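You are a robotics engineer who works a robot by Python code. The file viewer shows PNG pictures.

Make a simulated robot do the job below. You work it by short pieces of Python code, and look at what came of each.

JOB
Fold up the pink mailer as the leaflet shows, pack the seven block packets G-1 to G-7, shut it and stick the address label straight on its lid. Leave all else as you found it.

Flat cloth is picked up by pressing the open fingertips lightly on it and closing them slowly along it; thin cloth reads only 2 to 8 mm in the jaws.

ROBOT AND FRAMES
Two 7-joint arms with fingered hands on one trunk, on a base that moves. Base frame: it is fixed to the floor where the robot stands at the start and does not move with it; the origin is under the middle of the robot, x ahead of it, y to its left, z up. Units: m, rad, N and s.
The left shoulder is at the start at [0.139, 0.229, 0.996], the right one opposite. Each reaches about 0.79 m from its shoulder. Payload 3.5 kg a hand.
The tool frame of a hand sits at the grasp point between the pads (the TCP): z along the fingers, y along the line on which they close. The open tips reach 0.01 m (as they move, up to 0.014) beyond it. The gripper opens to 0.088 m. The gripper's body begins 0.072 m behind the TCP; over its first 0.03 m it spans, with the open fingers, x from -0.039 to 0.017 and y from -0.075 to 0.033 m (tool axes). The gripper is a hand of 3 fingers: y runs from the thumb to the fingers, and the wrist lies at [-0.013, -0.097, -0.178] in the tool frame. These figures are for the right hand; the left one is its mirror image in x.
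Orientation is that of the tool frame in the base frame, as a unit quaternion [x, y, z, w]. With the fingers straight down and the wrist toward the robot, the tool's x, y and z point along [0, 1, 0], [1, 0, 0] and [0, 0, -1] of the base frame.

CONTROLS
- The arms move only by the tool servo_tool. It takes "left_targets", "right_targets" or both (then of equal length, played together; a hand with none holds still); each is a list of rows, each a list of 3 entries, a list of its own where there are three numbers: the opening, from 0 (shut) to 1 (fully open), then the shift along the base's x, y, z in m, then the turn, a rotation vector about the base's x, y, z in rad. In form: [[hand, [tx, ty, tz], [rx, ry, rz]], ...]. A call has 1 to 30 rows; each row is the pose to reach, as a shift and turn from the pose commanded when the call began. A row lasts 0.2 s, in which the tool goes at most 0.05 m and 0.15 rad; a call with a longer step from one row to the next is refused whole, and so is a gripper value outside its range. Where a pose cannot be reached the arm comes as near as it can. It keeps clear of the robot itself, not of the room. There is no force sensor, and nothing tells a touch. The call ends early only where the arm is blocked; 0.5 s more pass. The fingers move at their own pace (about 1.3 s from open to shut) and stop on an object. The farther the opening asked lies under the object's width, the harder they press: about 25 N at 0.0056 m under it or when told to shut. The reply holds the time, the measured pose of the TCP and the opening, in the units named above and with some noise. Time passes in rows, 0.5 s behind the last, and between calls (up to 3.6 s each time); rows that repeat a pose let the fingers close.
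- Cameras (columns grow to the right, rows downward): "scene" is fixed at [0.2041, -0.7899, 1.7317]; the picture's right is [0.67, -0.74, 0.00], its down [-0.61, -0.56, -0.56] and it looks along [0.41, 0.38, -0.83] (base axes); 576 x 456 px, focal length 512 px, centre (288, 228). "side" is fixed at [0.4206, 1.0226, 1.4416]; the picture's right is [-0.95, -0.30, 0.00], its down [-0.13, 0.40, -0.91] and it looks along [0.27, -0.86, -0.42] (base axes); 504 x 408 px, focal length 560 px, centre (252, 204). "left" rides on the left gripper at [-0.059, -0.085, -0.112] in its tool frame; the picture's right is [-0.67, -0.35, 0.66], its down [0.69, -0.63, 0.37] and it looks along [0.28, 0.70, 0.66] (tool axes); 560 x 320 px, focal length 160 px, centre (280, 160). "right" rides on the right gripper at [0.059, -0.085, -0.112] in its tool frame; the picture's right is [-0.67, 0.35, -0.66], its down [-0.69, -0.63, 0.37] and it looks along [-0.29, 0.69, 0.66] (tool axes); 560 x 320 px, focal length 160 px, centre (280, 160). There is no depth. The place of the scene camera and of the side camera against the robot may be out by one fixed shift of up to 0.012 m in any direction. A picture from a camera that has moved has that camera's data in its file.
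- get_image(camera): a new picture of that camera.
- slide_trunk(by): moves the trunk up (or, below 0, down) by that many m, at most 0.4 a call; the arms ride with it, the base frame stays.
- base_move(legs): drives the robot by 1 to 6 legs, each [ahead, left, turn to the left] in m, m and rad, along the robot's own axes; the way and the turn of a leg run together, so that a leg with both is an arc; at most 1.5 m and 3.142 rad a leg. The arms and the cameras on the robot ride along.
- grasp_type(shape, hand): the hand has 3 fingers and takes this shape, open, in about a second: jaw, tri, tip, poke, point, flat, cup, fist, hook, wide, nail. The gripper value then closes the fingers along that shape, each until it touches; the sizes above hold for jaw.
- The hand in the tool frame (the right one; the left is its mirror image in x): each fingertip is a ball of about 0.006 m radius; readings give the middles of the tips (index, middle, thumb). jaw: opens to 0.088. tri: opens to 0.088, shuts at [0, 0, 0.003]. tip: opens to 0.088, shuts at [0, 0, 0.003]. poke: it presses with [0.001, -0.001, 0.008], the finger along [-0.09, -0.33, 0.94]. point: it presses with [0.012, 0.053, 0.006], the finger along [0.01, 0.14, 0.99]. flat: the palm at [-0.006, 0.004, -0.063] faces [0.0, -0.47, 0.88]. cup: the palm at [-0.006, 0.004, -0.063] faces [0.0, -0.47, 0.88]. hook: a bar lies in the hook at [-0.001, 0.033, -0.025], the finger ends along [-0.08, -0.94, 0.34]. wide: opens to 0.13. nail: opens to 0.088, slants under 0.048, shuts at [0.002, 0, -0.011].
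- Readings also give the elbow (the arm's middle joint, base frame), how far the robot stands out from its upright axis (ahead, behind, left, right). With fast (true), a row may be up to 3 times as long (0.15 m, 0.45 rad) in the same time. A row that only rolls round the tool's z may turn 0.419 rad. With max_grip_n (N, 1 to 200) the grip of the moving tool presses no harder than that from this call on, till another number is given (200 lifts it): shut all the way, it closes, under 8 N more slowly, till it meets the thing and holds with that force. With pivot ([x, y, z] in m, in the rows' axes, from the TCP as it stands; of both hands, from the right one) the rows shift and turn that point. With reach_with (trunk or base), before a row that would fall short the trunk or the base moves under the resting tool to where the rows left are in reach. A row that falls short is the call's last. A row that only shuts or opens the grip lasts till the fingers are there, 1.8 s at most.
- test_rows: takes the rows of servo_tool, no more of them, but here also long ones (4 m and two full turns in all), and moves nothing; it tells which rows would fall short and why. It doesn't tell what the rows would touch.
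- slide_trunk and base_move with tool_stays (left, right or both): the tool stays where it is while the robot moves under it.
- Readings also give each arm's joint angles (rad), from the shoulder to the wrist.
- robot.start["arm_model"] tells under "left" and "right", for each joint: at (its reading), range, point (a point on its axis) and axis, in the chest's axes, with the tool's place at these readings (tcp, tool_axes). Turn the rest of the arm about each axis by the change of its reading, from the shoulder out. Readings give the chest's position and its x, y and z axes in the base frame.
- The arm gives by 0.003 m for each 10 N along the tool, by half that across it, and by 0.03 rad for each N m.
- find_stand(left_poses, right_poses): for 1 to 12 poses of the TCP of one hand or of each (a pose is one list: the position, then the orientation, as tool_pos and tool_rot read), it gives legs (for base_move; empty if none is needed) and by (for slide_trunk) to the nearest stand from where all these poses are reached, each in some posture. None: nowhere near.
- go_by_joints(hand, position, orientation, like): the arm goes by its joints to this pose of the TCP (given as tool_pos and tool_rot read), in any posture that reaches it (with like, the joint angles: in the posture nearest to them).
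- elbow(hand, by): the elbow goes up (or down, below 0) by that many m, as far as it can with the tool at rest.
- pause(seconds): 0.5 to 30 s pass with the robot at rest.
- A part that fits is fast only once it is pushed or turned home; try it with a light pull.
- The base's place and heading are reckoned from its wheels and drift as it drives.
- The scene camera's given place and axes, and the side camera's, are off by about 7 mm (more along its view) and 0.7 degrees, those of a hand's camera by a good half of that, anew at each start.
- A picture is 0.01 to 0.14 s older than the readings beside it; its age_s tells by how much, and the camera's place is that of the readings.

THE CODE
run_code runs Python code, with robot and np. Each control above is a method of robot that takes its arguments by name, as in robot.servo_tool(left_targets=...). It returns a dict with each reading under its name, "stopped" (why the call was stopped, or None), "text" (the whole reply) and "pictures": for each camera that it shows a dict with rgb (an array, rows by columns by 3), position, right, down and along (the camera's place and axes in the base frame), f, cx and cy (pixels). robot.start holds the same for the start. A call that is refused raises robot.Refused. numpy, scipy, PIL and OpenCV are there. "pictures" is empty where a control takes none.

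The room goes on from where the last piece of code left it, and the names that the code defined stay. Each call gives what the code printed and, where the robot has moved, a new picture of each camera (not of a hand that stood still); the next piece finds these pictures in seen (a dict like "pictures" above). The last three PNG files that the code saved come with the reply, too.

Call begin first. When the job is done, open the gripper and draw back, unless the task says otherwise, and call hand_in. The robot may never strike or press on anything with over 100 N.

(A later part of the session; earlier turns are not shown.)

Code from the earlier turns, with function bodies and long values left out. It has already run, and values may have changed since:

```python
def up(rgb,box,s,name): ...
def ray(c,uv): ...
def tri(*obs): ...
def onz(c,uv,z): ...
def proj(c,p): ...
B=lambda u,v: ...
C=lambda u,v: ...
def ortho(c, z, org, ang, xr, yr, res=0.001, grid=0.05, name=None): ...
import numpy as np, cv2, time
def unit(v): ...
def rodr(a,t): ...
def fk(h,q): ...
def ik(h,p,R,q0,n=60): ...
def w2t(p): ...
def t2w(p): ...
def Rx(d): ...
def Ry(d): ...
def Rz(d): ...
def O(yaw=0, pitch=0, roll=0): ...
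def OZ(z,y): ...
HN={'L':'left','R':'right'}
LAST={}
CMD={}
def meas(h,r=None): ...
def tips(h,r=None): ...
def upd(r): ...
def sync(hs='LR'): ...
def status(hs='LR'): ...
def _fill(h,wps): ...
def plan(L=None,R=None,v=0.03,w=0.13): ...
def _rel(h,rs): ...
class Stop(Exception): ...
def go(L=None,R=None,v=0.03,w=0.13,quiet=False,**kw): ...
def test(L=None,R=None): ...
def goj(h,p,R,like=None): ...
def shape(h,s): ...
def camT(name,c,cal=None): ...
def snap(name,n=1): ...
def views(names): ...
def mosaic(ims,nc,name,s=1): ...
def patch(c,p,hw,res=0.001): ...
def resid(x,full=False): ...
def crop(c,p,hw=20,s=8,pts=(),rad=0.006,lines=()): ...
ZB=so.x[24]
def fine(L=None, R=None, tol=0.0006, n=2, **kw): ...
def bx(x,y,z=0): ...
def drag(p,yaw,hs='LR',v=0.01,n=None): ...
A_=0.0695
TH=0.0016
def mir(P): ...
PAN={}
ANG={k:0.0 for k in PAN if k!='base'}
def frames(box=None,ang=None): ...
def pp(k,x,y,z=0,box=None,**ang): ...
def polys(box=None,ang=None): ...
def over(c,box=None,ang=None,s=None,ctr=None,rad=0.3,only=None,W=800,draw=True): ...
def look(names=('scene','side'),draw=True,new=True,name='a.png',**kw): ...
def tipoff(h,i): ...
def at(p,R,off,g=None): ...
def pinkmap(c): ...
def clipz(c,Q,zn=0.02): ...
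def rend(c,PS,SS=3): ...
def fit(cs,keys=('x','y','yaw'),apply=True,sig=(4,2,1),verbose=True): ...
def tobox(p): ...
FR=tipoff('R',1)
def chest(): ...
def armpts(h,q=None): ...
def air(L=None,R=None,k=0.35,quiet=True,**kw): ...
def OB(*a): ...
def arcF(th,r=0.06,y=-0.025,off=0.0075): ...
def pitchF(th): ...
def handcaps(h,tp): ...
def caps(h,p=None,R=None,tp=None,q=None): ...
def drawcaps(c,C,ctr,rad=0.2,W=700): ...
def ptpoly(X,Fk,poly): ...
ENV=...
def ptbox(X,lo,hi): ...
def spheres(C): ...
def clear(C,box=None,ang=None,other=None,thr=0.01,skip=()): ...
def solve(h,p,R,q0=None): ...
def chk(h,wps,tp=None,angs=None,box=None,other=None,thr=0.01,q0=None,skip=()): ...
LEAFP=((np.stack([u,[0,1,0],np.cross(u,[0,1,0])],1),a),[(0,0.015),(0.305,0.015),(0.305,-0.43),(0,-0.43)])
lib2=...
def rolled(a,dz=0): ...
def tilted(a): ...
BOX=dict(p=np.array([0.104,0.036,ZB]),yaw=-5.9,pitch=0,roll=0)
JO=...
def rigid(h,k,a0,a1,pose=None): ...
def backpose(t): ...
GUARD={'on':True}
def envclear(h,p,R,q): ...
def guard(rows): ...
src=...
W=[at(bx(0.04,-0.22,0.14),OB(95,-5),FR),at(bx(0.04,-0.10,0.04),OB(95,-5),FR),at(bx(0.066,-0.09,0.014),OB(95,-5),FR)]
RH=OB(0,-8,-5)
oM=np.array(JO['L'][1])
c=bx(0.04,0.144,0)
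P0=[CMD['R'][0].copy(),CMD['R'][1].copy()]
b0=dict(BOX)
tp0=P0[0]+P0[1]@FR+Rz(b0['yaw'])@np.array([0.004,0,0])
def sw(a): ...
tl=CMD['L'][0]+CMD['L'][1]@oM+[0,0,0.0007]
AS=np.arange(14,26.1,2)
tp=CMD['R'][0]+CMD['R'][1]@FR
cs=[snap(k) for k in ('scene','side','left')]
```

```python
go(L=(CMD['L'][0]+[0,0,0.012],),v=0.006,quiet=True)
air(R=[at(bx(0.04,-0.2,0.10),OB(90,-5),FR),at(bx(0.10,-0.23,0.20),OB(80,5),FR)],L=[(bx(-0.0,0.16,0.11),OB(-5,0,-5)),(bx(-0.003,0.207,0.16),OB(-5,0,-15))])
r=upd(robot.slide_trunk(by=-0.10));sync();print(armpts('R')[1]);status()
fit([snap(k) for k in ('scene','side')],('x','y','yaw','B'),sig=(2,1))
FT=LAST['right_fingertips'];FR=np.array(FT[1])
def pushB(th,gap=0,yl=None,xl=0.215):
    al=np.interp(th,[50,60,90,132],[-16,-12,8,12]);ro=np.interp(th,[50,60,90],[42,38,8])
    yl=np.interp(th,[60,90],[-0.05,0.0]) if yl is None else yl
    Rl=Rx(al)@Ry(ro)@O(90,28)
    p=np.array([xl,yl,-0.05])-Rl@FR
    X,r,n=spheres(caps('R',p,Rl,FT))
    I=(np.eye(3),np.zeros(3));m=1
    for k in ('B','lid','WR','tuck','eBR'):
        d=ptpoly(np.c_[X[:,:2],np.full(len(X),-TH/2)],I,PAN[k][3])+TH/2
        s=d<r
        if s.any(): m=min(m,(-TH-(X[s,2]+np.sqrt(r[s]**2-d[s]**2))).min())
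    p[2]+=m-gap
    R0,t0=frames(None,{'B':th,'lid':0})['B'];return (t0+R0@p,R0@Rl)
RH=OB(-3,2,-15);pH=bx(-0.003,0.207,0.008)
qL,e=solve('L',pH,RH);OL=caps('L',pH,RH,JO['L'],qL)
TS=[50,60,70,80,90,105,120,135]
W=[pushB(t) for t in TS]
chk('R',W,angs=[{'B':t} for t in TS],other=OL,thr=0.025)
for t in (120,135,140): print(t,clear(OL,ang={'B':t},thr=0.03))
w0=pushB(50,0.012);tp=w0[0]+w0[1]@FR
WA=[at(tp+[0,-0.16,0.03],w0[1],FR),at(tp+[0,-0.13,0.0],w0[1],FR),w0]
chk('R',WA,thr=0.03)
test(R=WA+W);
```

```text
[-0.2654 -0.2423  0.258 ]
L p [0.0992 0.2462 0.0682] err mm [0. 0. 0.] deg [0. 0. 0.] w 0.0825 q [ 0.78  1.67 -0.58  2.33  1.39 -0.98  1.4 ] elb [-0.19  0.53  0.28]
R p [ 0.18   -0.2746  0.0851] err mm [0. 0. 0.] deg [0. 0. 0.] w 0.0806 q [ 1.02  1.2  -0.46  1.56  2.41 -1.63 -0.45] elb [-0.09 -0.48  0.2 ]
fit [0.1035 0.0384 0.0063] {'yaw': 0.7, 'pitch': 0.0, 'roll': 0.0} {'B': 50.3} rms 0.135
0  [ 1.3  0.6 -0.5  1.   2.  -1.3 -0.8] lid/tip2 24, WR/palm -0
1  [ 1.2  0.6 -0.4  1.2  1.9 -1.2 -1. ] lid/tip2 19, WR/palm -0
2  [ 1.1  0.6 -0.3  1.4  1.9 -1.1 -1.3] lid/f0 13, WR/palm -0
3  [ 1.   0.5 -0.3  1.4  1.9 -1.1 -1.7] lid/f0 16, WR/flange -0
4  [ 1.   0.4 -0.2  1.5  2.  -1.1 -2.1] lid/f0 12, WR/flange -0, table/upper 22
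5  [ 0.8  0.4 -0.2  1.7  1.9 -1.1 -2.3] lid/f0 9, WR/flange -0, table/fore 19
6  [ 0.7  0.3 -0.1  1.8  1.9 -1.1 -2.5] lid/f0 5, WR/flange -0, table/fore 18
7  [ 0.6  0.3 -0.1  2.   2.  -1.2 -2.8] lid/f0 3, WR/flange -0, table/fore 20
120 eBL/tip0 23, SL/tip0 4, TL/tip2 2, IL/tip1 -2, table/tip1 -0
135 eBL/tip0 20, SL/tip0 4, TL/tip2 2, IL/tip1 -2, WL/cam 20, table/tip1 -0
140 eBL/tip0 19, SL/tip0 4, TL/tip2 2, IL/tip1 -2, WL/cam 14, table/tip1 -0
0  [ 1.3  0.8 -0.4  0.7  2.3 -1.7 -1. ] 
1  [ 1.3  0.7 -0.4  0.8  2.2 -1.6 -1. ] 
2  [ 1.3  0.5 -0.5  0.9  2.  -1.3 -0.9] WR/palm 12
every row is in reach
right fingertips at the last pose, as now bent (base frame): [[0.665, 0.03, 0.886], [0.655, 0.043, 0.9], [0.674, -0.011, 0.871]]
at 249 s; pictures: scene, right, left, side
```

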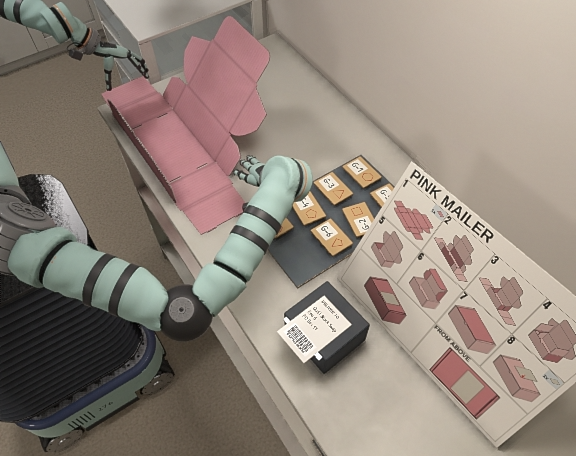

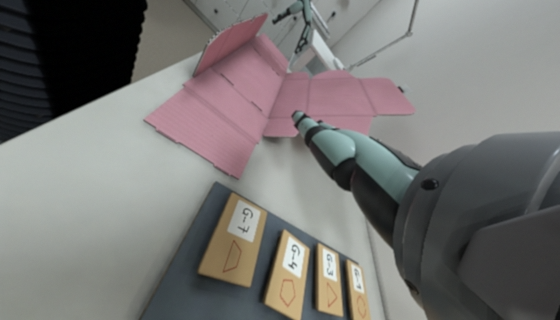

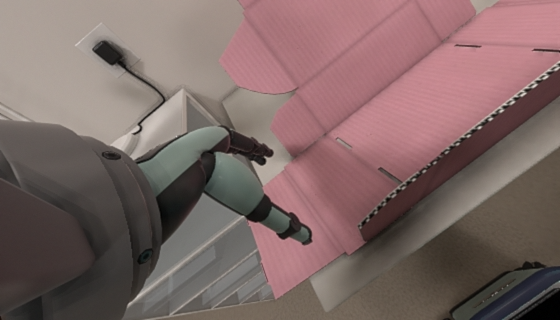

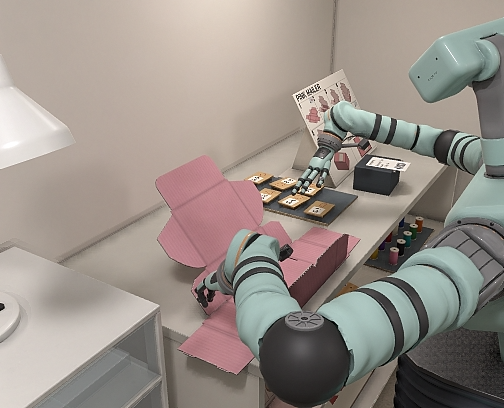

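```python
def pushB(th,gap=0,xl=0.215):
    al=np.interp(th,[50,60,80,90,110],[-16,-10,12,19,24]);ro=np.interp(th,[50,60,90],[42,38,14])
    yl=np.interp(th,[60,90,110],[-0.05,-0.03,-0.01])
    Rl=Rx(al)@Ry(ro)@O(90,28)
    p=np.array([xl,yl,-0.05])-Rl@FR
    X,r,n=spheres(caps('R',p,Rl,FT))
    I=(np.eye(3),np.zeros(3));m=1
    for k in ('B','lid','WR','tuck','eBR'):
        d=ptpoly(np.c_[X[:,:2],np.full(len(X),-TH/2)],I,PAN[k][3])+TH/2
        s=d<r
        if s.any(): m=min(m,(-TH-(X[s,2]+np.sqrt(r[s]**2-d[s]**2))).min())
    p[2]+=m-gap
    R0,t0=frames(None,{'B':th,'lid':0})['B'];return (t0+R0@p,R0@Rl)
W=[pushB(t) for t in TS]
chk('R',W,angs=[{'B':t} for t in TS],other=OL,thr=0.025)
air(L=(bx(-0.003,0.207,0.035),RH),k=0.7,quiet=False)
air(L=(bx(-0.003,0.207,0.022),RH),k=0.5,quiet=False);print(LAST['left_fingertips'])
for z in (0.014,0.011,0.008,0.006):
    go(L=(bx(-0.003,0.207,z),RH),v=0.008);print(tobox(tips('L'))[:,2],LAST['left_fingertips'])
c=snap('left');up(c['rgb'],(220,110,380,290),5,'a.png')
```

```text
0  [ 1.3  0.6 -0.5  1.   2.  -1.3 -0.8] lid/tip2 24, WR/palm -0
1  [ 1.2  0.6 -0.4  1.2  2.  -1.3 -1. ] lid/tip2 15, WR/palm -0
2  [ 1.1  0.6 -0.3  1.3  2.1 -1.3 -1.3] B/tip2 23, lid/f0 0, WR/palm 0
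3  [ 1.1  0.5 -0.2  1.3  2.2 -1.4 -1.7] B/tip2 22, lid/f0 0, WR/f0 5
4  [ 1.   0.4 -0.2  1.4  2.2 -1.4 -2. ] B/tip2 23, lid/f0 0, WR/f0 9
5  [ 1.   0.4 -0.1  1.5  2.2 -1.4 -2.2] B/tip2 22, lid/f0 0, WR/f0 19, table/upper 22
6  [ 0.9  0.4 -0.1  1.7  2.1 -1.4 -2.3] B/tip2 22, lid/f0 -0, WR/palm 20, table/fore 21
7  [ 0.7  0.3 -0.1  1.9  2.  -1.4 -2.5] B/tip2 22, lid/f0 0, WR/palm 20, table/fore 24
L p [0.1    0.2465 0.0402] err mm [ 2.2  1.1 -1.1] deg [ 0.  -0.2  0.1] w 0.0825 q [ 0.7   1.61 -0.59  2.36  1.17 -0.99  1.55] elb [-0.19  0.52  0.26]
L p [0.0978 0.246  0.0282] err mm [-0.1  0.7 -0.1] deg [ 0.1 -0.1 -0.1] w 0.0825 q [ 0.67  1.58 -0.6   2.35  1.12 -0.99  1.56] elb [-0.19  0.52  0.25]
[[-0.0042, 0.05, 0.0027], [0.0091, 0.0507, 0.0027], [-0.0013, -0.0504, 0.001]]
L p [0.0981 0.2451 0.0185] err mm [ 0.3 -0.3 -1.8] deg [ 0.1  0.  -0.1] w 0.0825 q [ 0.66  1.56 -0.61  2.34  1.09 -0.99  1.56] elb [-0.19  0.53  0.24]
[0.0123 0.0089 0.0099] [[-0.0042, 0.05, 0.0027], [0.0091, 0.0507, 0.0027], [-0.0013, -0.0504, 0.001]]
L p [0.0972 0.2457 0.0172] err mm [-0.7  0.3 -0.1] deg [ 0.2 -0.2 -0.1] w 0.082 q [ 0.65  1.56 -0.61  2.34  1.07 -0.99  1.56] elb [-0.18  0.52  0.24]
[0.0112 0.0079 0.0084] [[-0.0042, 0.05, 0.0027], [0.0091, 0.0507, 0.0027], [-0.0013, -0.0504, 0.001]]
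L p [0.0968 0.2463 0.0161] err mm [-1.1  0.9  1.8] deg [ 0.2 -0.3  0. ] w 0.0827 q [ 0.65  1.55 -0.61  2.34  1.06 -0.99  1.56] elb [-0.19  0.53  0.24]
[0.0103 0.0071 0.0072] [[-0.0042, 0.05, 0.0027], [0.0083, 0.0508, 0.0027], [-0.0013, -0.0504, 0.001]]
L p [0.0974 0.2456 0.0162] err mm [-0.5  0.2  3.9] deg [ 0.2 -0.8  0.1] w 0.0822 q [ 0.64  1.55 -0.61  2.34  1.05 -0.99  1.57] elb [-0.19  0.53  0.24]
[0.0107 0.0076 0.0063] [[-0.0042, 0.05, 0.0027], [0.0083, 0.0508, 0.0027], [-0.001, -0.051, 0.0015]]
at 252 s; pictures: scene, left, side, a.png
```

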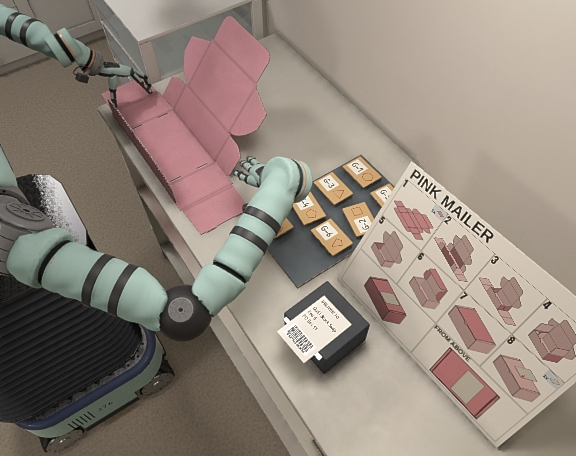

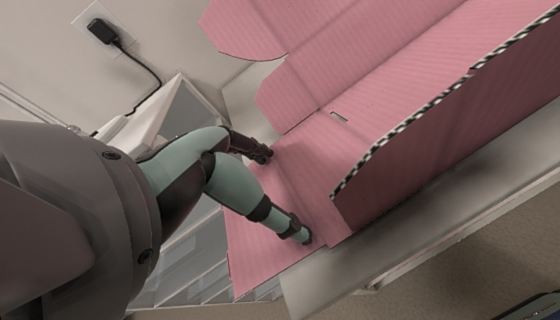

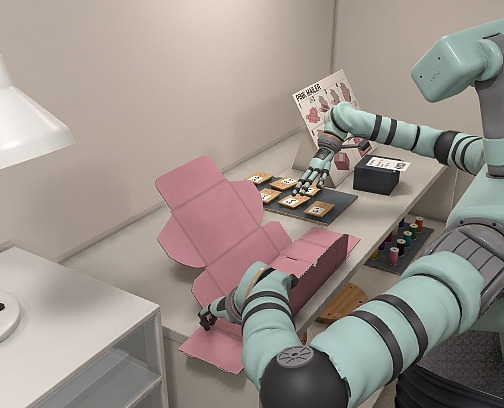

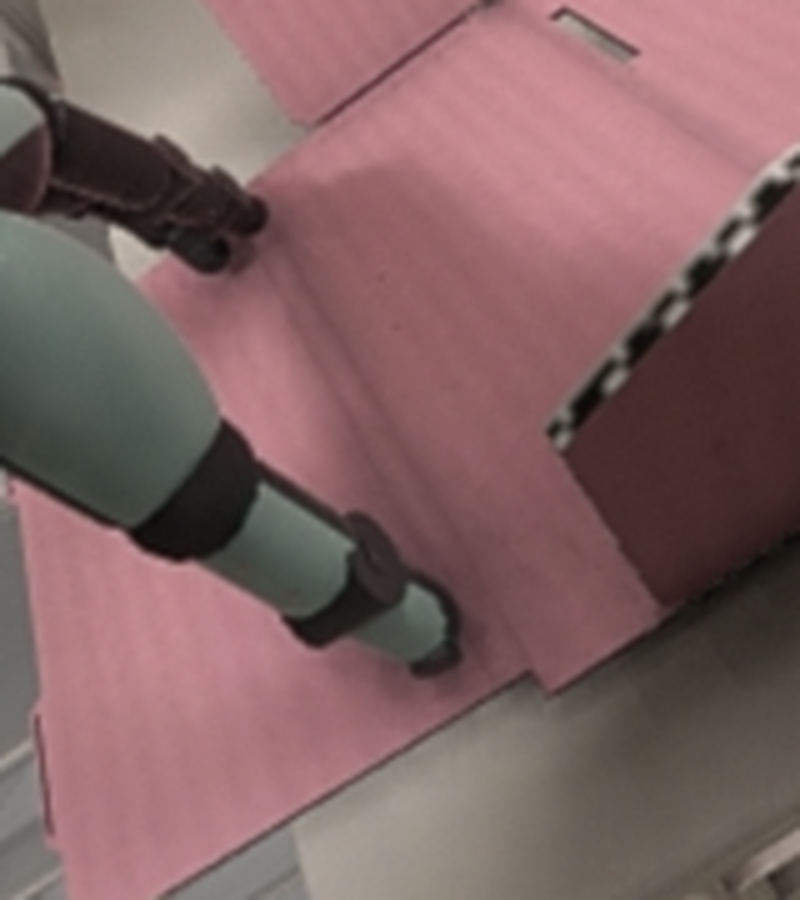

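```python
tl=CMD['L'][0]+CMD['L'][1]@oM
for pt in (3,4,5):
    go(L=at(tl,OB(-3,pt,-15),oM));print(pt,tobox(tips('L'))[:,2],LAST['left_fingertips'][2])
```

```text
L p [0.0974 0.2453 0.0166] err mm [-0.4  0.2  5.2] deg [ 0.1 -0.4 -0. ] w 0.0819 q [ 0.63  1.55 -0.61  2.35  1.03 -0.98  1.58] elb [-0.19  0.52  0.24]
3 [0.0117 0.0074 0.0065] [-0.0006, -0.0511, 0.001]
L p [0.0974 0.2456 0.0164] err mm [-0.5  0.7  5.8] deg [ 0.1  0.6 -0.3] w 0.0799 q [ 0.63  1.55 -0.61  2.35  1.03 -0.98  1.58] elb [-0.19  0.53  0.24]
4 [0.0114 0.008  0.007 ] [0.0002, -0.0511, 0.0002]
L p [0.0969 0.2453 0.0166] err mm [-0.9  0.6  6.9] deg [ 0.2  1.5 -0.4] w 0.0799 q [ 0.63  1.55 -0.61  2.35  1.03 -0.98  1.58] elb [-0.19  0.52  0.24]
5 [0.0117 0.008  0.0071] [0.0002, -0.0511, 0.0002]
at 254 s; pictures: scene, side
```

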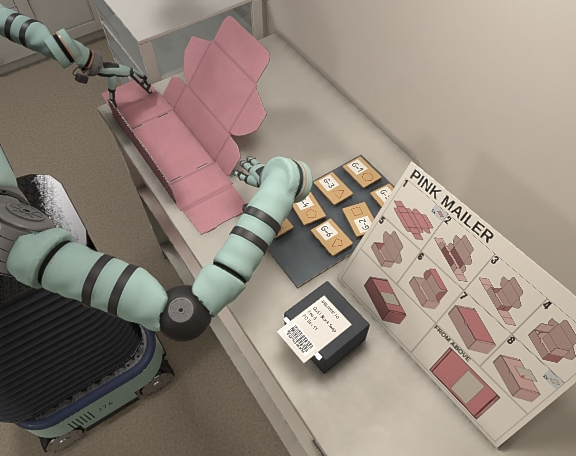

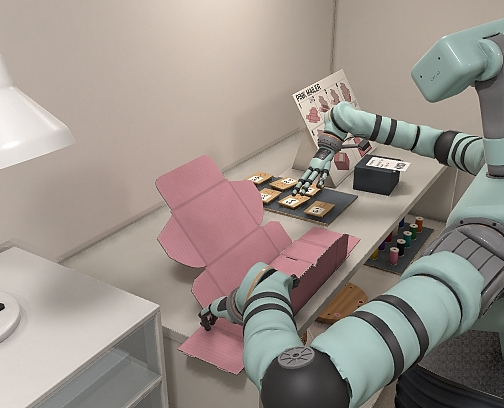

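```python
go(L=at(tl-[0,0,0.0012],OB(-3,3.4,-15),oM))
w0=pushB(50,0.012);tp=w0[0]+w0[1]@FR
air(R=[at(tp+[-0.03,-0.17,0.04],O(80,15),FR),at(tp+[0,-0.15,0.0],w0[1],FR)]);air(R=w0,v=0.02,quiet=False)
y0=BOX['yaw'];prev=50
for t in (65,80,95,110,120):
    go(R=[pushB(x) for x in np.arange(prev+5,t+0.1,5)],quiet=True);prev=t
    ANG['B']=t
    cs=[snap(k) for k in ('scene','side','left')]
    b,a=fit(cs,('x','y','yaw','B'),sig=(4,2,1),apply=False)
    if abs(b['yaw']-y0)>2 or np.linalg.norm(b['p']-BOX['p'])>0.008: print('slip');break
status()
b,a=fit(cs,('x','y','yaw','B','lid'),sig=(2,1),apply=False)
mosaic([over(c,b,a) for c in cs[:2]],2,'a.png')
```

```text
L p [0.0967 0.2462 0.0157] err mm [-1.1  1.1  5.8] deg [ 0.3  0.6 -0.1] w 0.08 q [ 0.64  1.55 -0.61  2.34  1.04 -0.98  1.57] elb [-0.19  0.52  0.24]
R p [ 0.3202 -0.0865  0.0175] err mm [ 2.9  0.7 -1.8] deg [-0.  -0.3  0.1] w 0.0806 q [ 1.3   0.56 -0.56  0.92  2.06 -1.3  -0.88] elb [ 0.01 -0.32  0.15]
fit [0.1045 0.0394 0.0063] {'yaw': 0.5, 'pitch': 0.0, 'roll': 0.0} {'B': 61.9} rms 0.143
fit [0.1046 0.0393 0.0063] {'yaw': 0.5, 'pitch': 0.0, 'roll': 0.0} {'B': 75.8} rms 0.137
fit [0.1051 0.039  0.0063] {'yaw': 0.4, 'pitch': 0.0, 'roll': 0.0} {'B': 93.7} rms 0.144
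fit [0.1053 0.0385 0.0063] {'yaw': 0.2, 'pitch': 0.0, 'roll': 0.0} {'B': 112.0} rms 0.198
fit [0.105  0.0383 0.0063] {'yaw': 0.3, 'pitch': 0.0, 'roll': 0.0} {'B': 120.2} rms 0.149
L p [0.0969 0.2462 0.0163] err mm [-0.9  1.2  6.4] deg [ 0.2  0.4 -0.2] w 0.08 q [ 0.64  1.55 -0.61  2.35  1.04 -0.98  1.58] elb [-0.19  0.52  0.24]
R p [ 0.1887 -0.0136  0.1562] err mm [ 0.4  0.7 -1.2] deg [ 0.1 -0.2 -0.1] w 0.0 q [ 0.85  0.38 -0.13  1.76  2.1  -1.41 -2.31] elb [-0.08 -0.31  0.03]
fit [0.1051 0.0383 0.0063] {'yaw': 0.3, 'pitch': 0.0, 'roll': 0.0} {'B': 120.1, 'lid': 0.4} rms 0.151
at 277 s; pictures: scene, right, side, a.png
```

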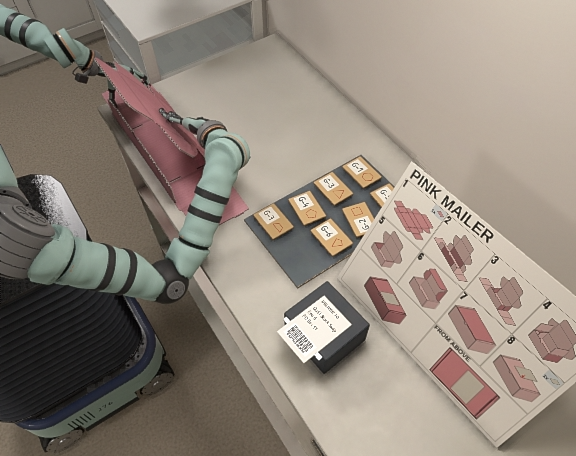

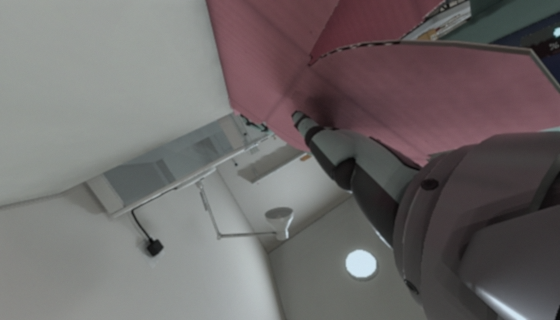

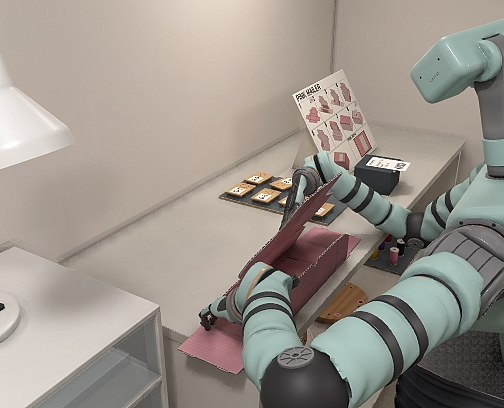

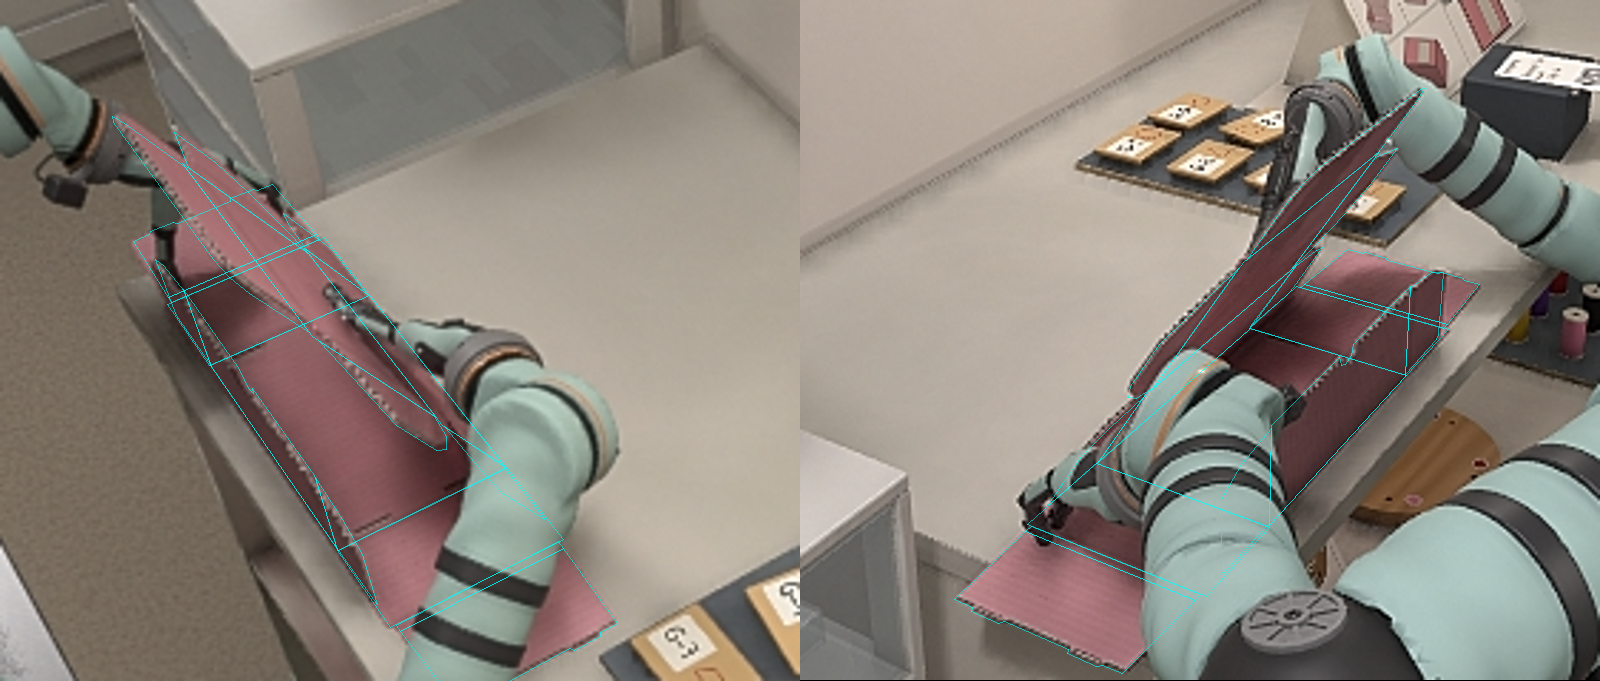

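```python
print(envclear('R',*meas('R'),LAST['right_joint angles']))
go(R=[pushB(x) for x in (124,128,131)])
ANG['B']=131;fit([snap(k) for k in ('scene','side')],('B',),sig=(2,1),apply=False)
print(envclear('R',*meas('R'),LAST['right_joint angles']))
go(R=[pushB(x) for x in range(126,79,-5)])
ANG['B']=88;cs=[snap(k) for k in ('scene','side','left')];fit(cs,('x','y','yaw','B'),sig=(4,2,1))
print(envclear('R',*meas('R'),LAST['right_joint angles']))
b,a=fit(cs,('B','lid','F'),sig=(2,1),apply=False)
mosaic([over(c) for c in cs[:2]],2,'a.png')
```

```text
(np.float64(0.021506378687784863), 'table/fore')
R p [ 0.1589 -0.0142  0.157 ] err mm [-0.2  0.5 -0.4] deg [ 0.2 -0.1 -0.1] w 0.0 q [ 0.75  0.35 -0.11  1.88  2.04 -1.41 -2.46] elb [-0.1  -0.31  0.01]
fit [0.1035 0.0384 0.0063] {'yaw': 0.7, 'pitch': 0.0, 'roll': 0.0} {'B': 130.0} rms 0.161
(np.float64(0.023609511467712355), 'table/fore')
R p [ 0.2791 -0.0531  0.1068] err mm [ 0.9  1.  -1.7] deg [-0.   0.1 -0.1] w 0.0 q [ 1.05  0.51 -0.24  1.32  2.2  -1.35 -1.74] elb [-0.03 -0.33  0.08]
fit [0.105  0.0393 0.0063] {'yaw': 0.2, 'pitch': 0.0, 'roll': 0.0} {'B': 95.8} rms 0.138
(np.float64(0.03451667789432208), 'table/upper')
fit [0.105  0.0393 0.0063] {'yaw': 0.2, 'pitch': 0.0, 'roll': 0.0} {'B': 95.8, 'lid': -0.1, 'F': 88.9} rms 0.138
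at 284 s; pictures: scene, right, side, a.png
```

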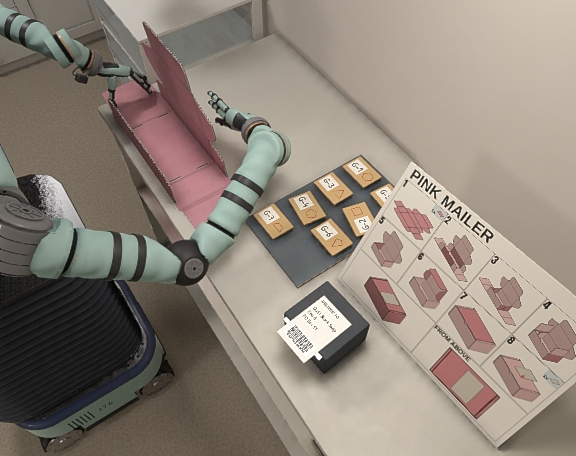

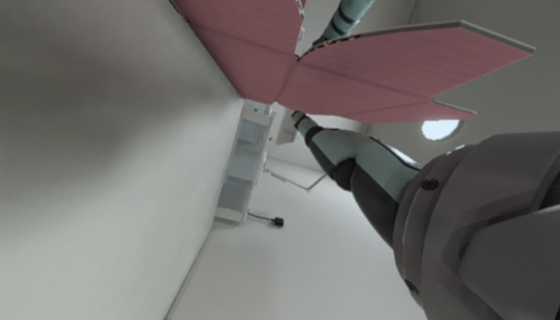

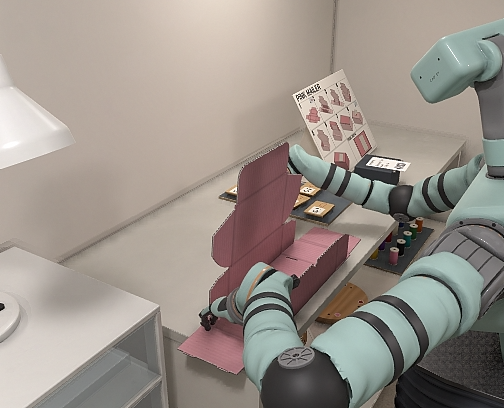

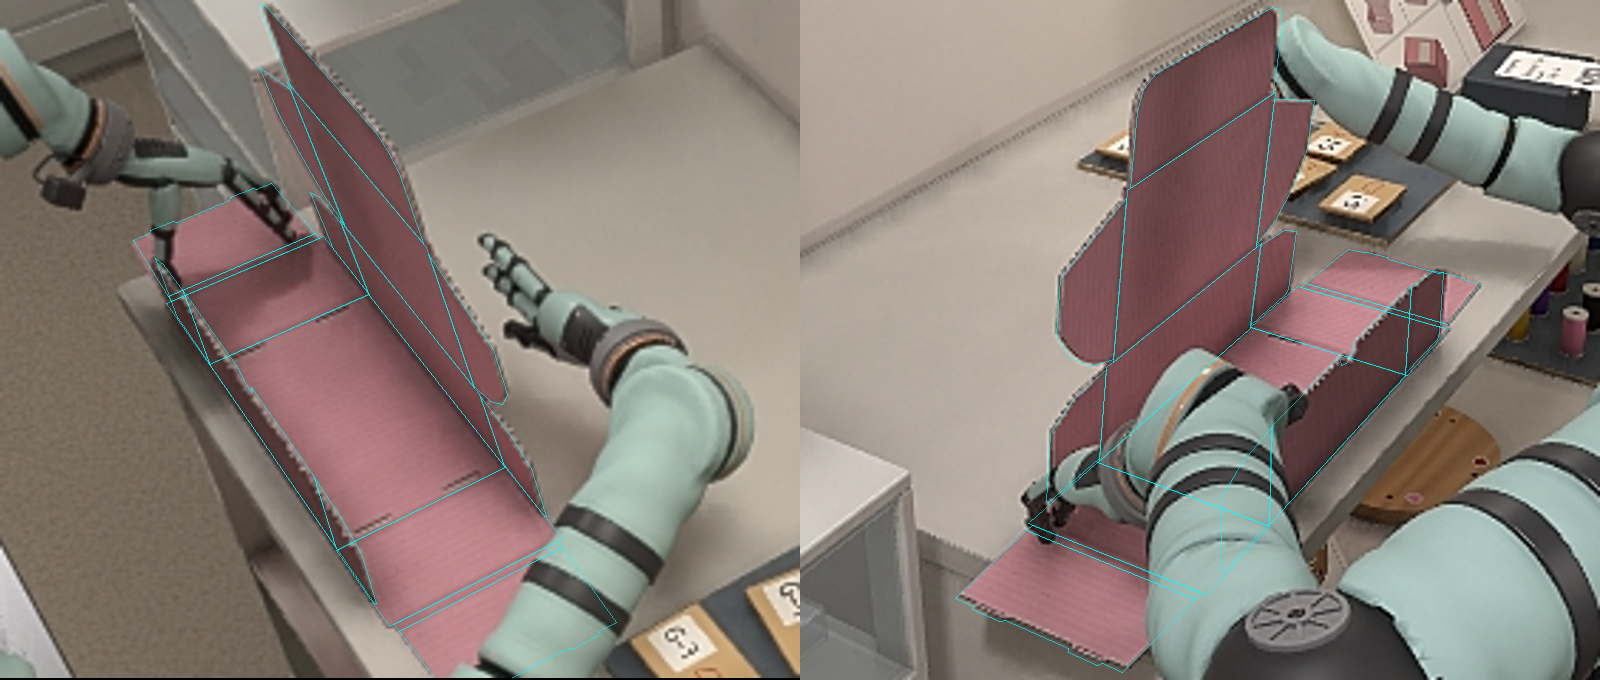

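```python
tp=CMD['R'][0]+CMD['R'][1]@FR;print(tobox(tp))
RW=OB(68,8)
W=[at(bx(0.12,-0.2,0.17),CMD['R'][1],FR),at(bx(0.08,-0.22,0.17),OB(80,10),FR),at(bx(0.02,-0.2,0.16),RW,FR),at(bx(0.03,-0.12,0.15),RW,FR)]
chk('R',W+[at(bx(0.064,-0.12,0.15),RW,FR)],thr=0.025,angs=[{}]*4+[{'B':90}]);test(R=W);
```

```text
[ 0.1139 -0.0358  0.1401]
0  [ 1.1  0.8 -0.1  1.1  2.6 -1.7 -1.8] 
1  [ 1.1  1.3 -0.5  1.6  2.6 -1.6 -0.4] 
2  [ 0.8  1.6 -0.4  2.1  2.3 -1.1 -0.2] 
3  [ 1.1  1.4 -0.6  2.2  2.  -1.1  0.1] WR/tip1 19
4  [ 1.2  1.3 -0.7  2.   2.1 -1.2  0.1] lid/tip1 14, WR/tip1 0
every row is in reach
right fingertips at the last pose, as now bent (base frame): [[0.649, -0.081, 0.93], [0.669, -0.084, 0.929], [0.609, -0.093, 0.949]]
at 286 s; pictures: scene, side
```

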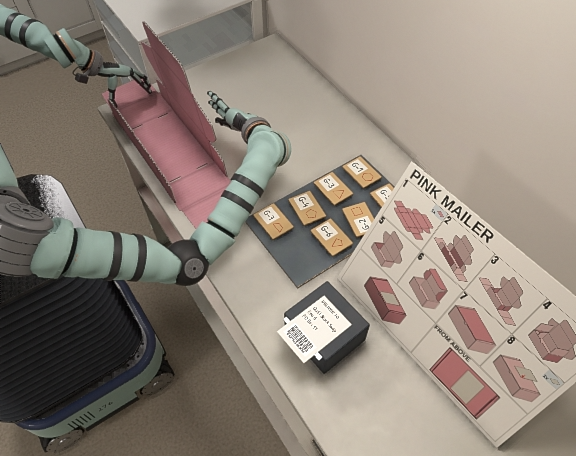

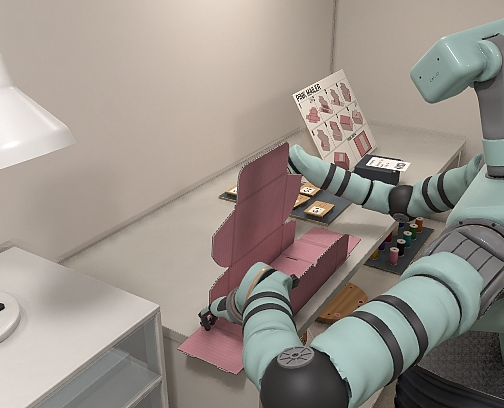

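```python
air(R=W[:3]);air(R=W[3],quiet=False)
go(R=at(bx(0.066,-0.12,0.15),RW,FR),v=0.005,quiet=True)
go(R=at(bx(0.04,-0.125,0.15),RW,FR),v=0.01,quiet=True)
ANG['B']=90;cs=[snap(k) for k in ('scene','side','left')];fit(cs,('x','y','yaw','B'),sig=(3,1.5,1));
```

```text
R p [ 0.0956 -0.1581  0.1266] err mm [ 0.1 -0.7 -1.4] deg [-0.1 -0.  -0.2] w 0.0 q [ 1.09  1.35 -0.6   2.17  2.03 -1.15  0.14] elb [-0.11 -0.5   0.24]
fit [0.1047 0.0396 0.0063] {'yaw': 0.3, 'pitch': 0.0, 'roll': 0.0} {'B': 89.2} rms 0.138
at 299 s; pictures: scene, right, side
```

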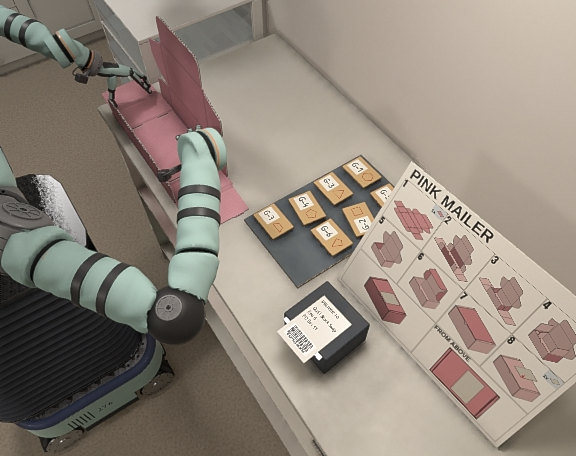

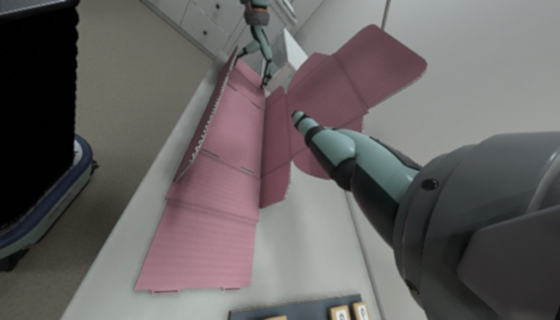

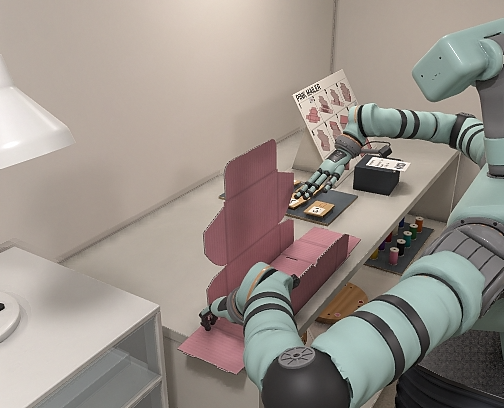

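```python
go(L=(CMD['L'][0]+[0,0,0.015],),v=0.006,quiet=True)
air(R=at(bx(0.02,-0.22,0.13),OB(68,8),FR),L=(CMD['L'][0]+[0,0.01,0.03],))
r=upd(robot.slide_trunk(by=0.10));sync();print(armpts('R')[1])
shape('R','point');upd(robot.pause(seconds=0.6));PT={'R':np.array(LAST['right_fingertips'])};print(PT)
PT['L']=PT['R']*[-1,1,1]
fit([snap(k) for k in ('scene','side')],('x','y','yaw','B','F'),sig=(2,1))
def ear(h,fb,th,r=0.05,z=0.03,gap=0):
    s=1 if h=='L' else -1;k='e'+fb+h
    x=-A_-z if fb=='F' else A_+z
    p=pp(k,x,s*(0.1105+r),-(TH+0.006+gap),**{k:th})
    yaw=np.interp(th,[0,60,135],[48,85,95]) if fb=='F' else np.interp(th,[0,50,135],[104,95,80])
    return at(p,OB(-s*yaw,15),PT[h][0])
RH=OB(-62,0.7);pH=bx(0.0,0.012,0.008)
qL,e=solve('L',pH,RH);OL=caps('L',pH,RH,JO['L'],qL);print(qL,clear(OL,thr=0.025))
TS=[0,20,45,70,90,110,135]
chk('R',[ear('R','F',t) for t in TS],angs=[{'eFR':t} for t in TS],other=OL,thr=0.015)
chk('R',[ear('R','B',t) for t in TS],angs=[{'eBR':t,'eFR':92} for t in TS],other=OL,thr=0.015);
```

```text
[-0.309  -0.2432  0.3696]
R point [[0.0116, 0.0578, -0.0019], [-0.0087, -0.0063, -0.0437], [0.0154, 0.0277, -0.0228]] None
{'R': array([[ 0.0112,  0.0516,  0.0004],
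       [-0.008 , -0.0059, -0.0491],
       [ 0.0147,  0.0251, -0.0223]])}
fit [0.1044 0.0382 0.0063] {'yaw': 0.4, 'pitch': 0.0, 'roll': 0.0} {'B': 89.0, 'F': 89.9} rms 0.171
[ 0.9791  0.7668 -1.1023  1.7319  1.3133 -0.9501  0.288 ] base/tip1 -0, table/tip1 1
0  [ 0.2  1.  -0.6  2.2  0.9 -0.7  0.3] eFR/tip0 0
1  [ 0.5  1.2 -0.8  2.1  1.4 -0.5 -0.2] eFR/tip0 -0
2  [ 0.7  1.1 -1.   1.8  2.1 -0.7 -0.8] eFR/tip0 -0
3  [ 0.8  1.  -0.9  1.6  2.2 -1.  -1. ] eFR/tip0 -0
4  [ 0.9  0.9 -1.   1.5  2.3 -1.  -1. ] eFR/tip0 0
5  [ 0.9  0.9 -1.   1.5  2.3 -1.  -1. ] eFR/tip0 0
6  [ 0.9  0.8 -1.   1.5  2.3 -1.1 -1. ] eFR/tip0 -0
0 IKerr 4 [ 1.3  0.4 -0.7  0.1  2.5 -1.9 -1.4] eBR/tip0 -0
1 IKerr 14 [ 1.3  0.4 -0.7  0.1  2.5 -2.  -1.4] eBR/tip0 0
2 IKerr 37 [ 1.3  0.3 -0.7  0.1  2.5 -2.  -1.3] eBR/tip0 0
3 IKerr 56 [ 1.3  0.3 -0.6  0.1  2.5 -2.  -1.3] eBR/tip0 0
4 IKerr 69 [ 1.3  0.3 -0.6  0.1  2.5 -1.9 -1.2] eBR/tip0 -0
5 IKerr 77 [ 1.3  0.3 -0.6  0.1  2.4 -1.9 -1.2] eBR/tip0 0
6 IKerr 81 [ 1.3  0.2 -0.6  0.1  2.4 -1.8 -1.2] eBR/tip0 0, WR/palm 12
at 307 s; pictures: scene, right, left, side
```

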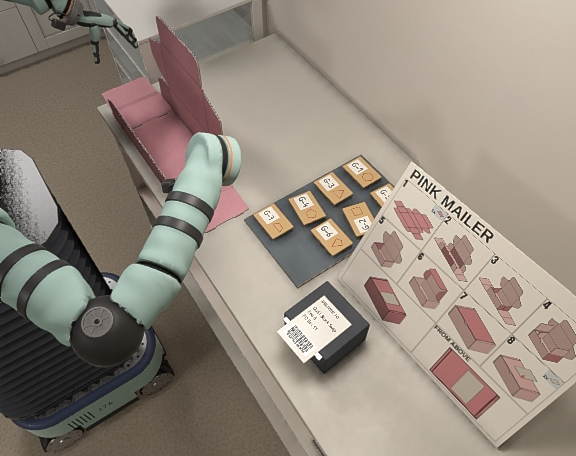

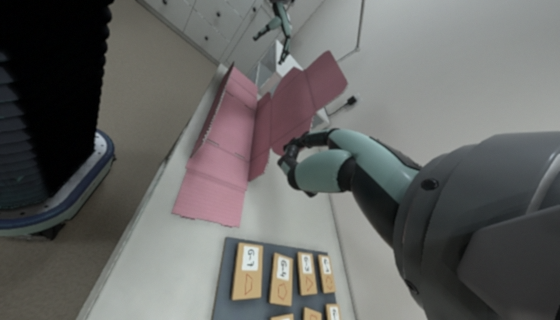

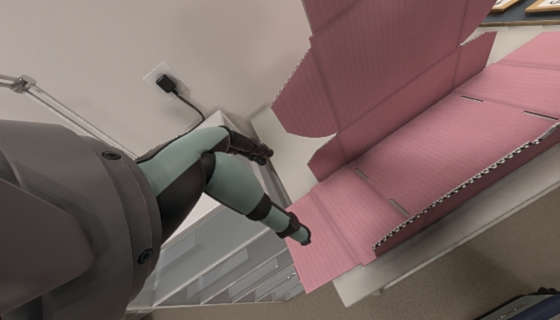

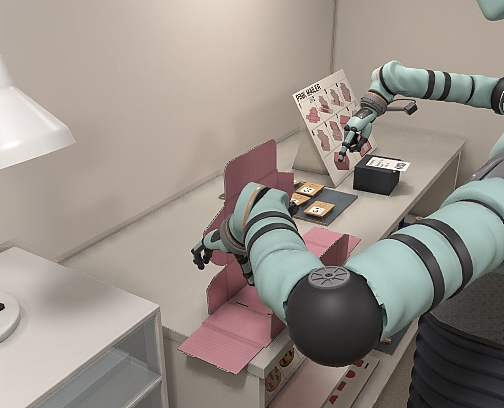

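```python
def hold(h,x,y,yaw,press=0.0045,up=0.11):
    s=1 if h=='L' else -1
    R_=OB(-s*yaw,1.5)
    air(**{h:(bx(x,y,up),R_,1.0)},k=0.6)
    air(**{h:(bx(x,y,0.024),R_)},k=0.5)
    go(**{h:(bx(x,y,0.0095-press),R_)},v=0.008)
    print(tobox(tips(h))[:,2])
def unhold(h,up=0.11):
    go(**{h:(CMD[h][0]+[0,0,0.012],)},v=0.006,quiet=True)
    air(**{h:(np.r_[CMD[h][0][:2],up+ZB],)})
hold('L',0.0,0.012,62,up=0.13)
w=ear('R','F',0,gap=0.012)
air(R=(w[0]+[0,0,0.09],w[1]),k=0.6);air(R=w,quiet=False)
go(R=[ear('R','F',t) for t in range(0,126,7)]+[ear('R','F',125)])
ANG['eFR']=125
cs=[snap(k) for k in ('scene','side','left','right')]
fit(cs,('x','y','yaw'),sig=(2,1))
mosaic([over(cs[0],rad=0.2),over(cs[1],rad=0.2),over(cs[2]),over(cs[3])],2,'a.png',0.9)
```

```text
L p [0.1034 0.049  0.015 ] err mm [-0.9 -1.1  3.7] deg [-0.2 -0.  -0.2] w 0.0826 q [ 0.92  0.75 -1.02  1.74  1.31 -0.99  0.25] elb [-0.09  0.39  0.22]
[0.0075 0.0071 0.0064]
R p [-0.0089 -0.1682  0.026 ] err mm [-0.5 -0.5  2.7] deg [ 0.   0.2 -0.2] w 0.0806 q [ 0.17  1.05 -0.6   2.27  0.88 -0.73  0.35] elb [-0.28 -0.5   0.2 ]
R p [ 0.0963 -0.0977  0.0239] err mm [0.9 1.4 0.5] deg [ 0.2 -0.2 -0.2] w 0.0806 q [ 0.87  0.81 -0.92  1.5   2.21 -1.11 -0.92] elb [-0.11 -0.41  0.22]
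fit [0.1049 0.0404 0.0063] {'yaw': 0.9, 'pitch': 0.0, 'roll': 0.0} {} rms 0.241
at 321 s; pictures: scene, right, left, side, a.png
```

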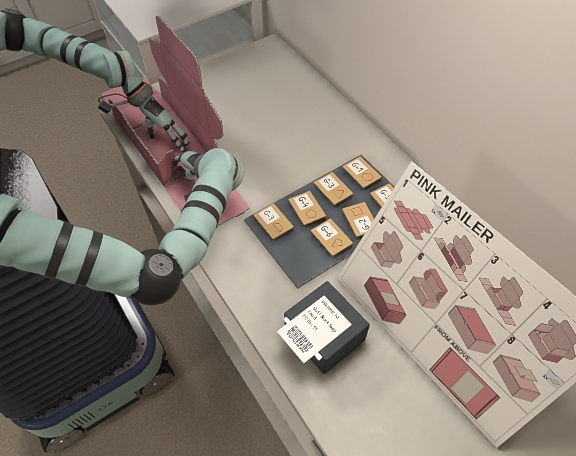

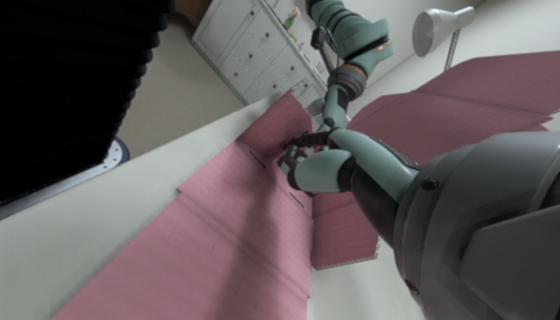

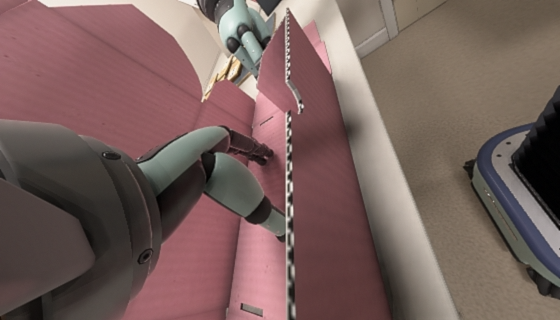

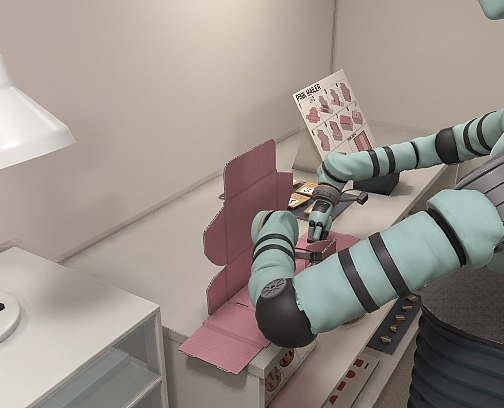

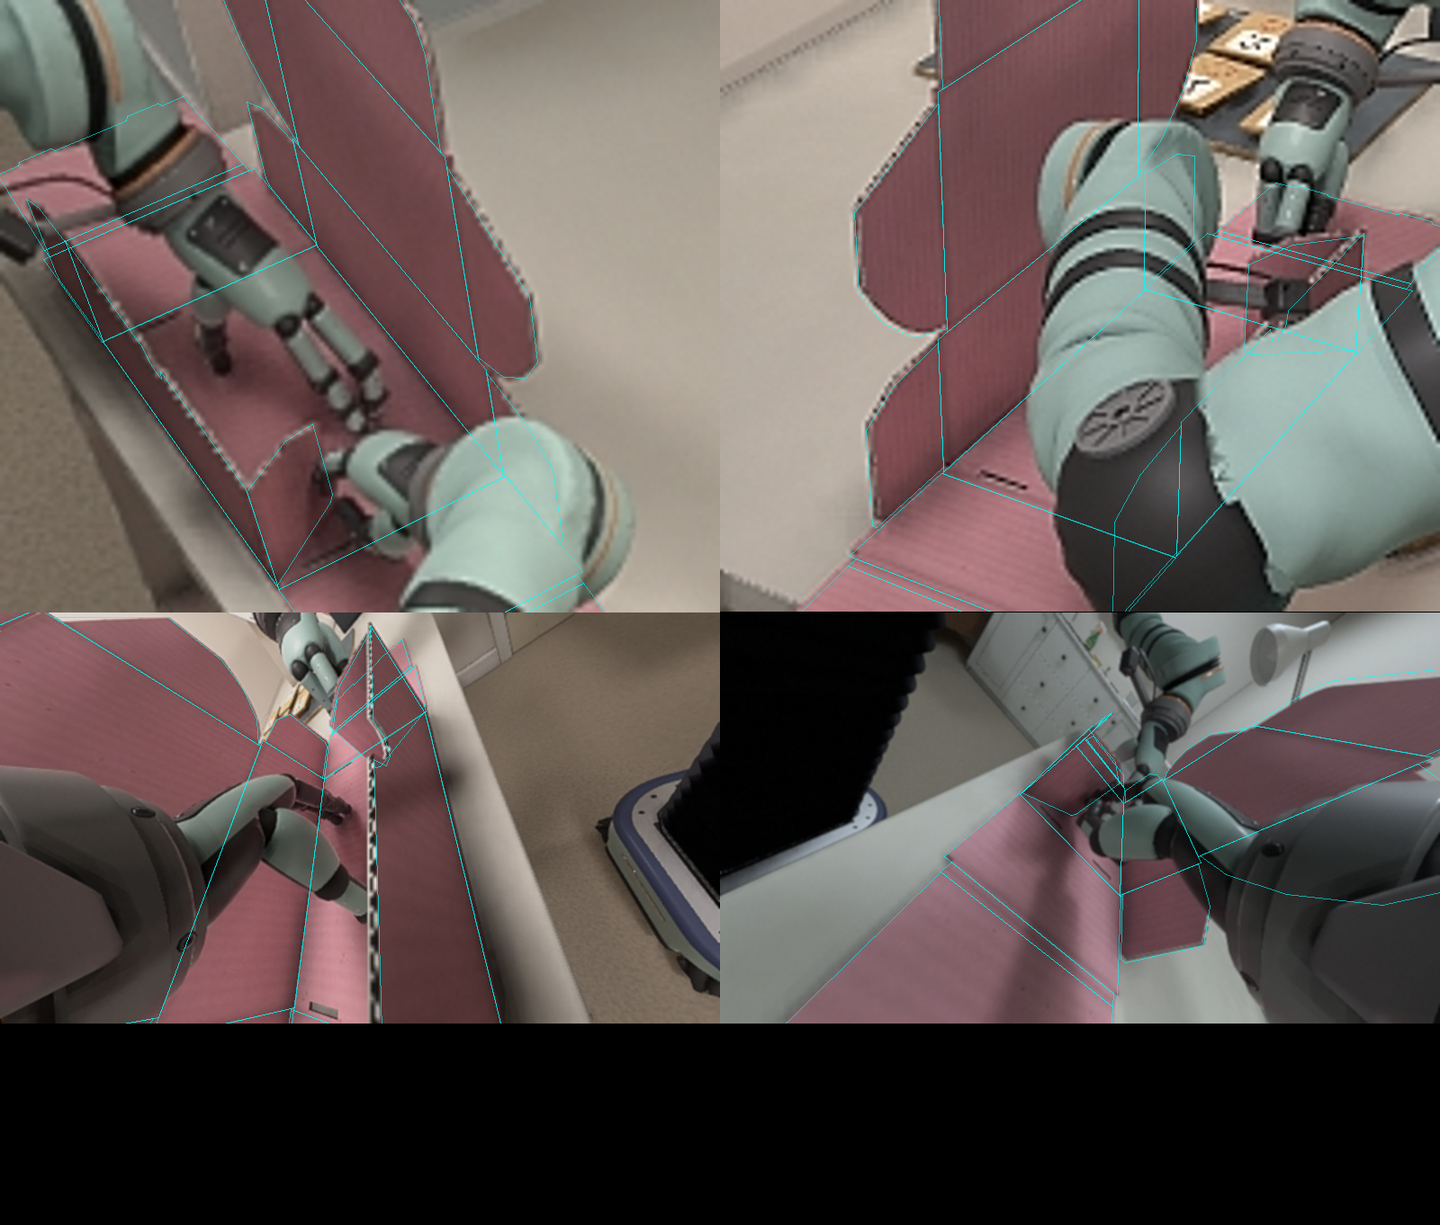

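```python
go(R=[ear('R','F',t) for t in range(115,59,-10)],quiet=True)
air(R=(CMD['R'][0]+[0.0,-0.05,0.02],))
def edgeimg(c):
    im=c['rgb'].astype(np.float32);L=np.log(im[...,1]+15);K=(im[...,0]-im[...,1])/(im[...,1]+20)
    g=lambda A:(cv2.Sobel(A,cv2.CV_32F,1,0)/8,cv2.Sobel(A,cv2.CV_32F,0,1)/8)
    gx,gy=g(cv2.GaussianBlur(L,(0,0),0.6));kx,ky=g(K)
    E=np.sqrt(gx**2+gy**2+2*(kx**2+ky**2));E=np.minimum(E,0.12)
    return cv2.GaussianBlur(E,(0,0),0.9),pinkmap(c)[1]
def scan(k,cs,lo,hi,step=0.5,apply=True,edges=None):
    Es=[edgeimg(c) for c in cs];As=np.arange(lo,hi+1e-6,step);S=np.zeros((len(cs),len(As)))
    poly=np.array(PAN[k][3]);pts=[]
    for i in (edges or range(len(poly)-1)):
        a,b=poly[i],poly[(i+1)%len(poly)];n=int(np.linalg.norm(b-a)/0.002)+1
        pts+=[[*(a+(b-a)*t),-TH/2] for t in np.linspace(0,1,n)]
    pts=np.array(pts)
    for j,t in enumerate(As):
        R0,t0=frames(None,{k:t})[k];X=t0+pts@R0.T
        for i,(c,(E,ok)) in enumerate(zip(cs,Es)):
            uv=(proj(c,X)-0.5).astype(np.float32)[None]
            e=cv2.remap(E*ok,uv[...,0],uv[...,1],cv2.INTER_LINEAR)[0];S[i,j]=e.mean()
    print(k,[(c['name'],float(As[s.argmax()]),round(float(s.max()-np.median(s)),3)) for c,s in zip(cs,S)],'->',As[S.sum(0).argmax()])
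    if apply: ANG[k]=float(As[S.sum(0).argmax()])
cs=[snap(k) for k in ('scene','side','left','right')]
scan('eFR',cs,60,120)
ce=bx(-0.03,-0.11,0.04)
mosaic([over(cs[0],ctr=ce,rad=0.1,W=600),over(cs[2],ctr=ce,rad=0.08,W=600),over(cs[3],ctr=ce,rad=0.08,W=600)],3,'a.png',0.9)
```

```text
eFR [('scene', 89.5, 0.027), ('side', 88.0, 0.025), ('left', 89.0, 0.029), ('right', 93.5, 0.034)] -> 89.5
at 326 s; pictures: scene, right, side, a.png
```

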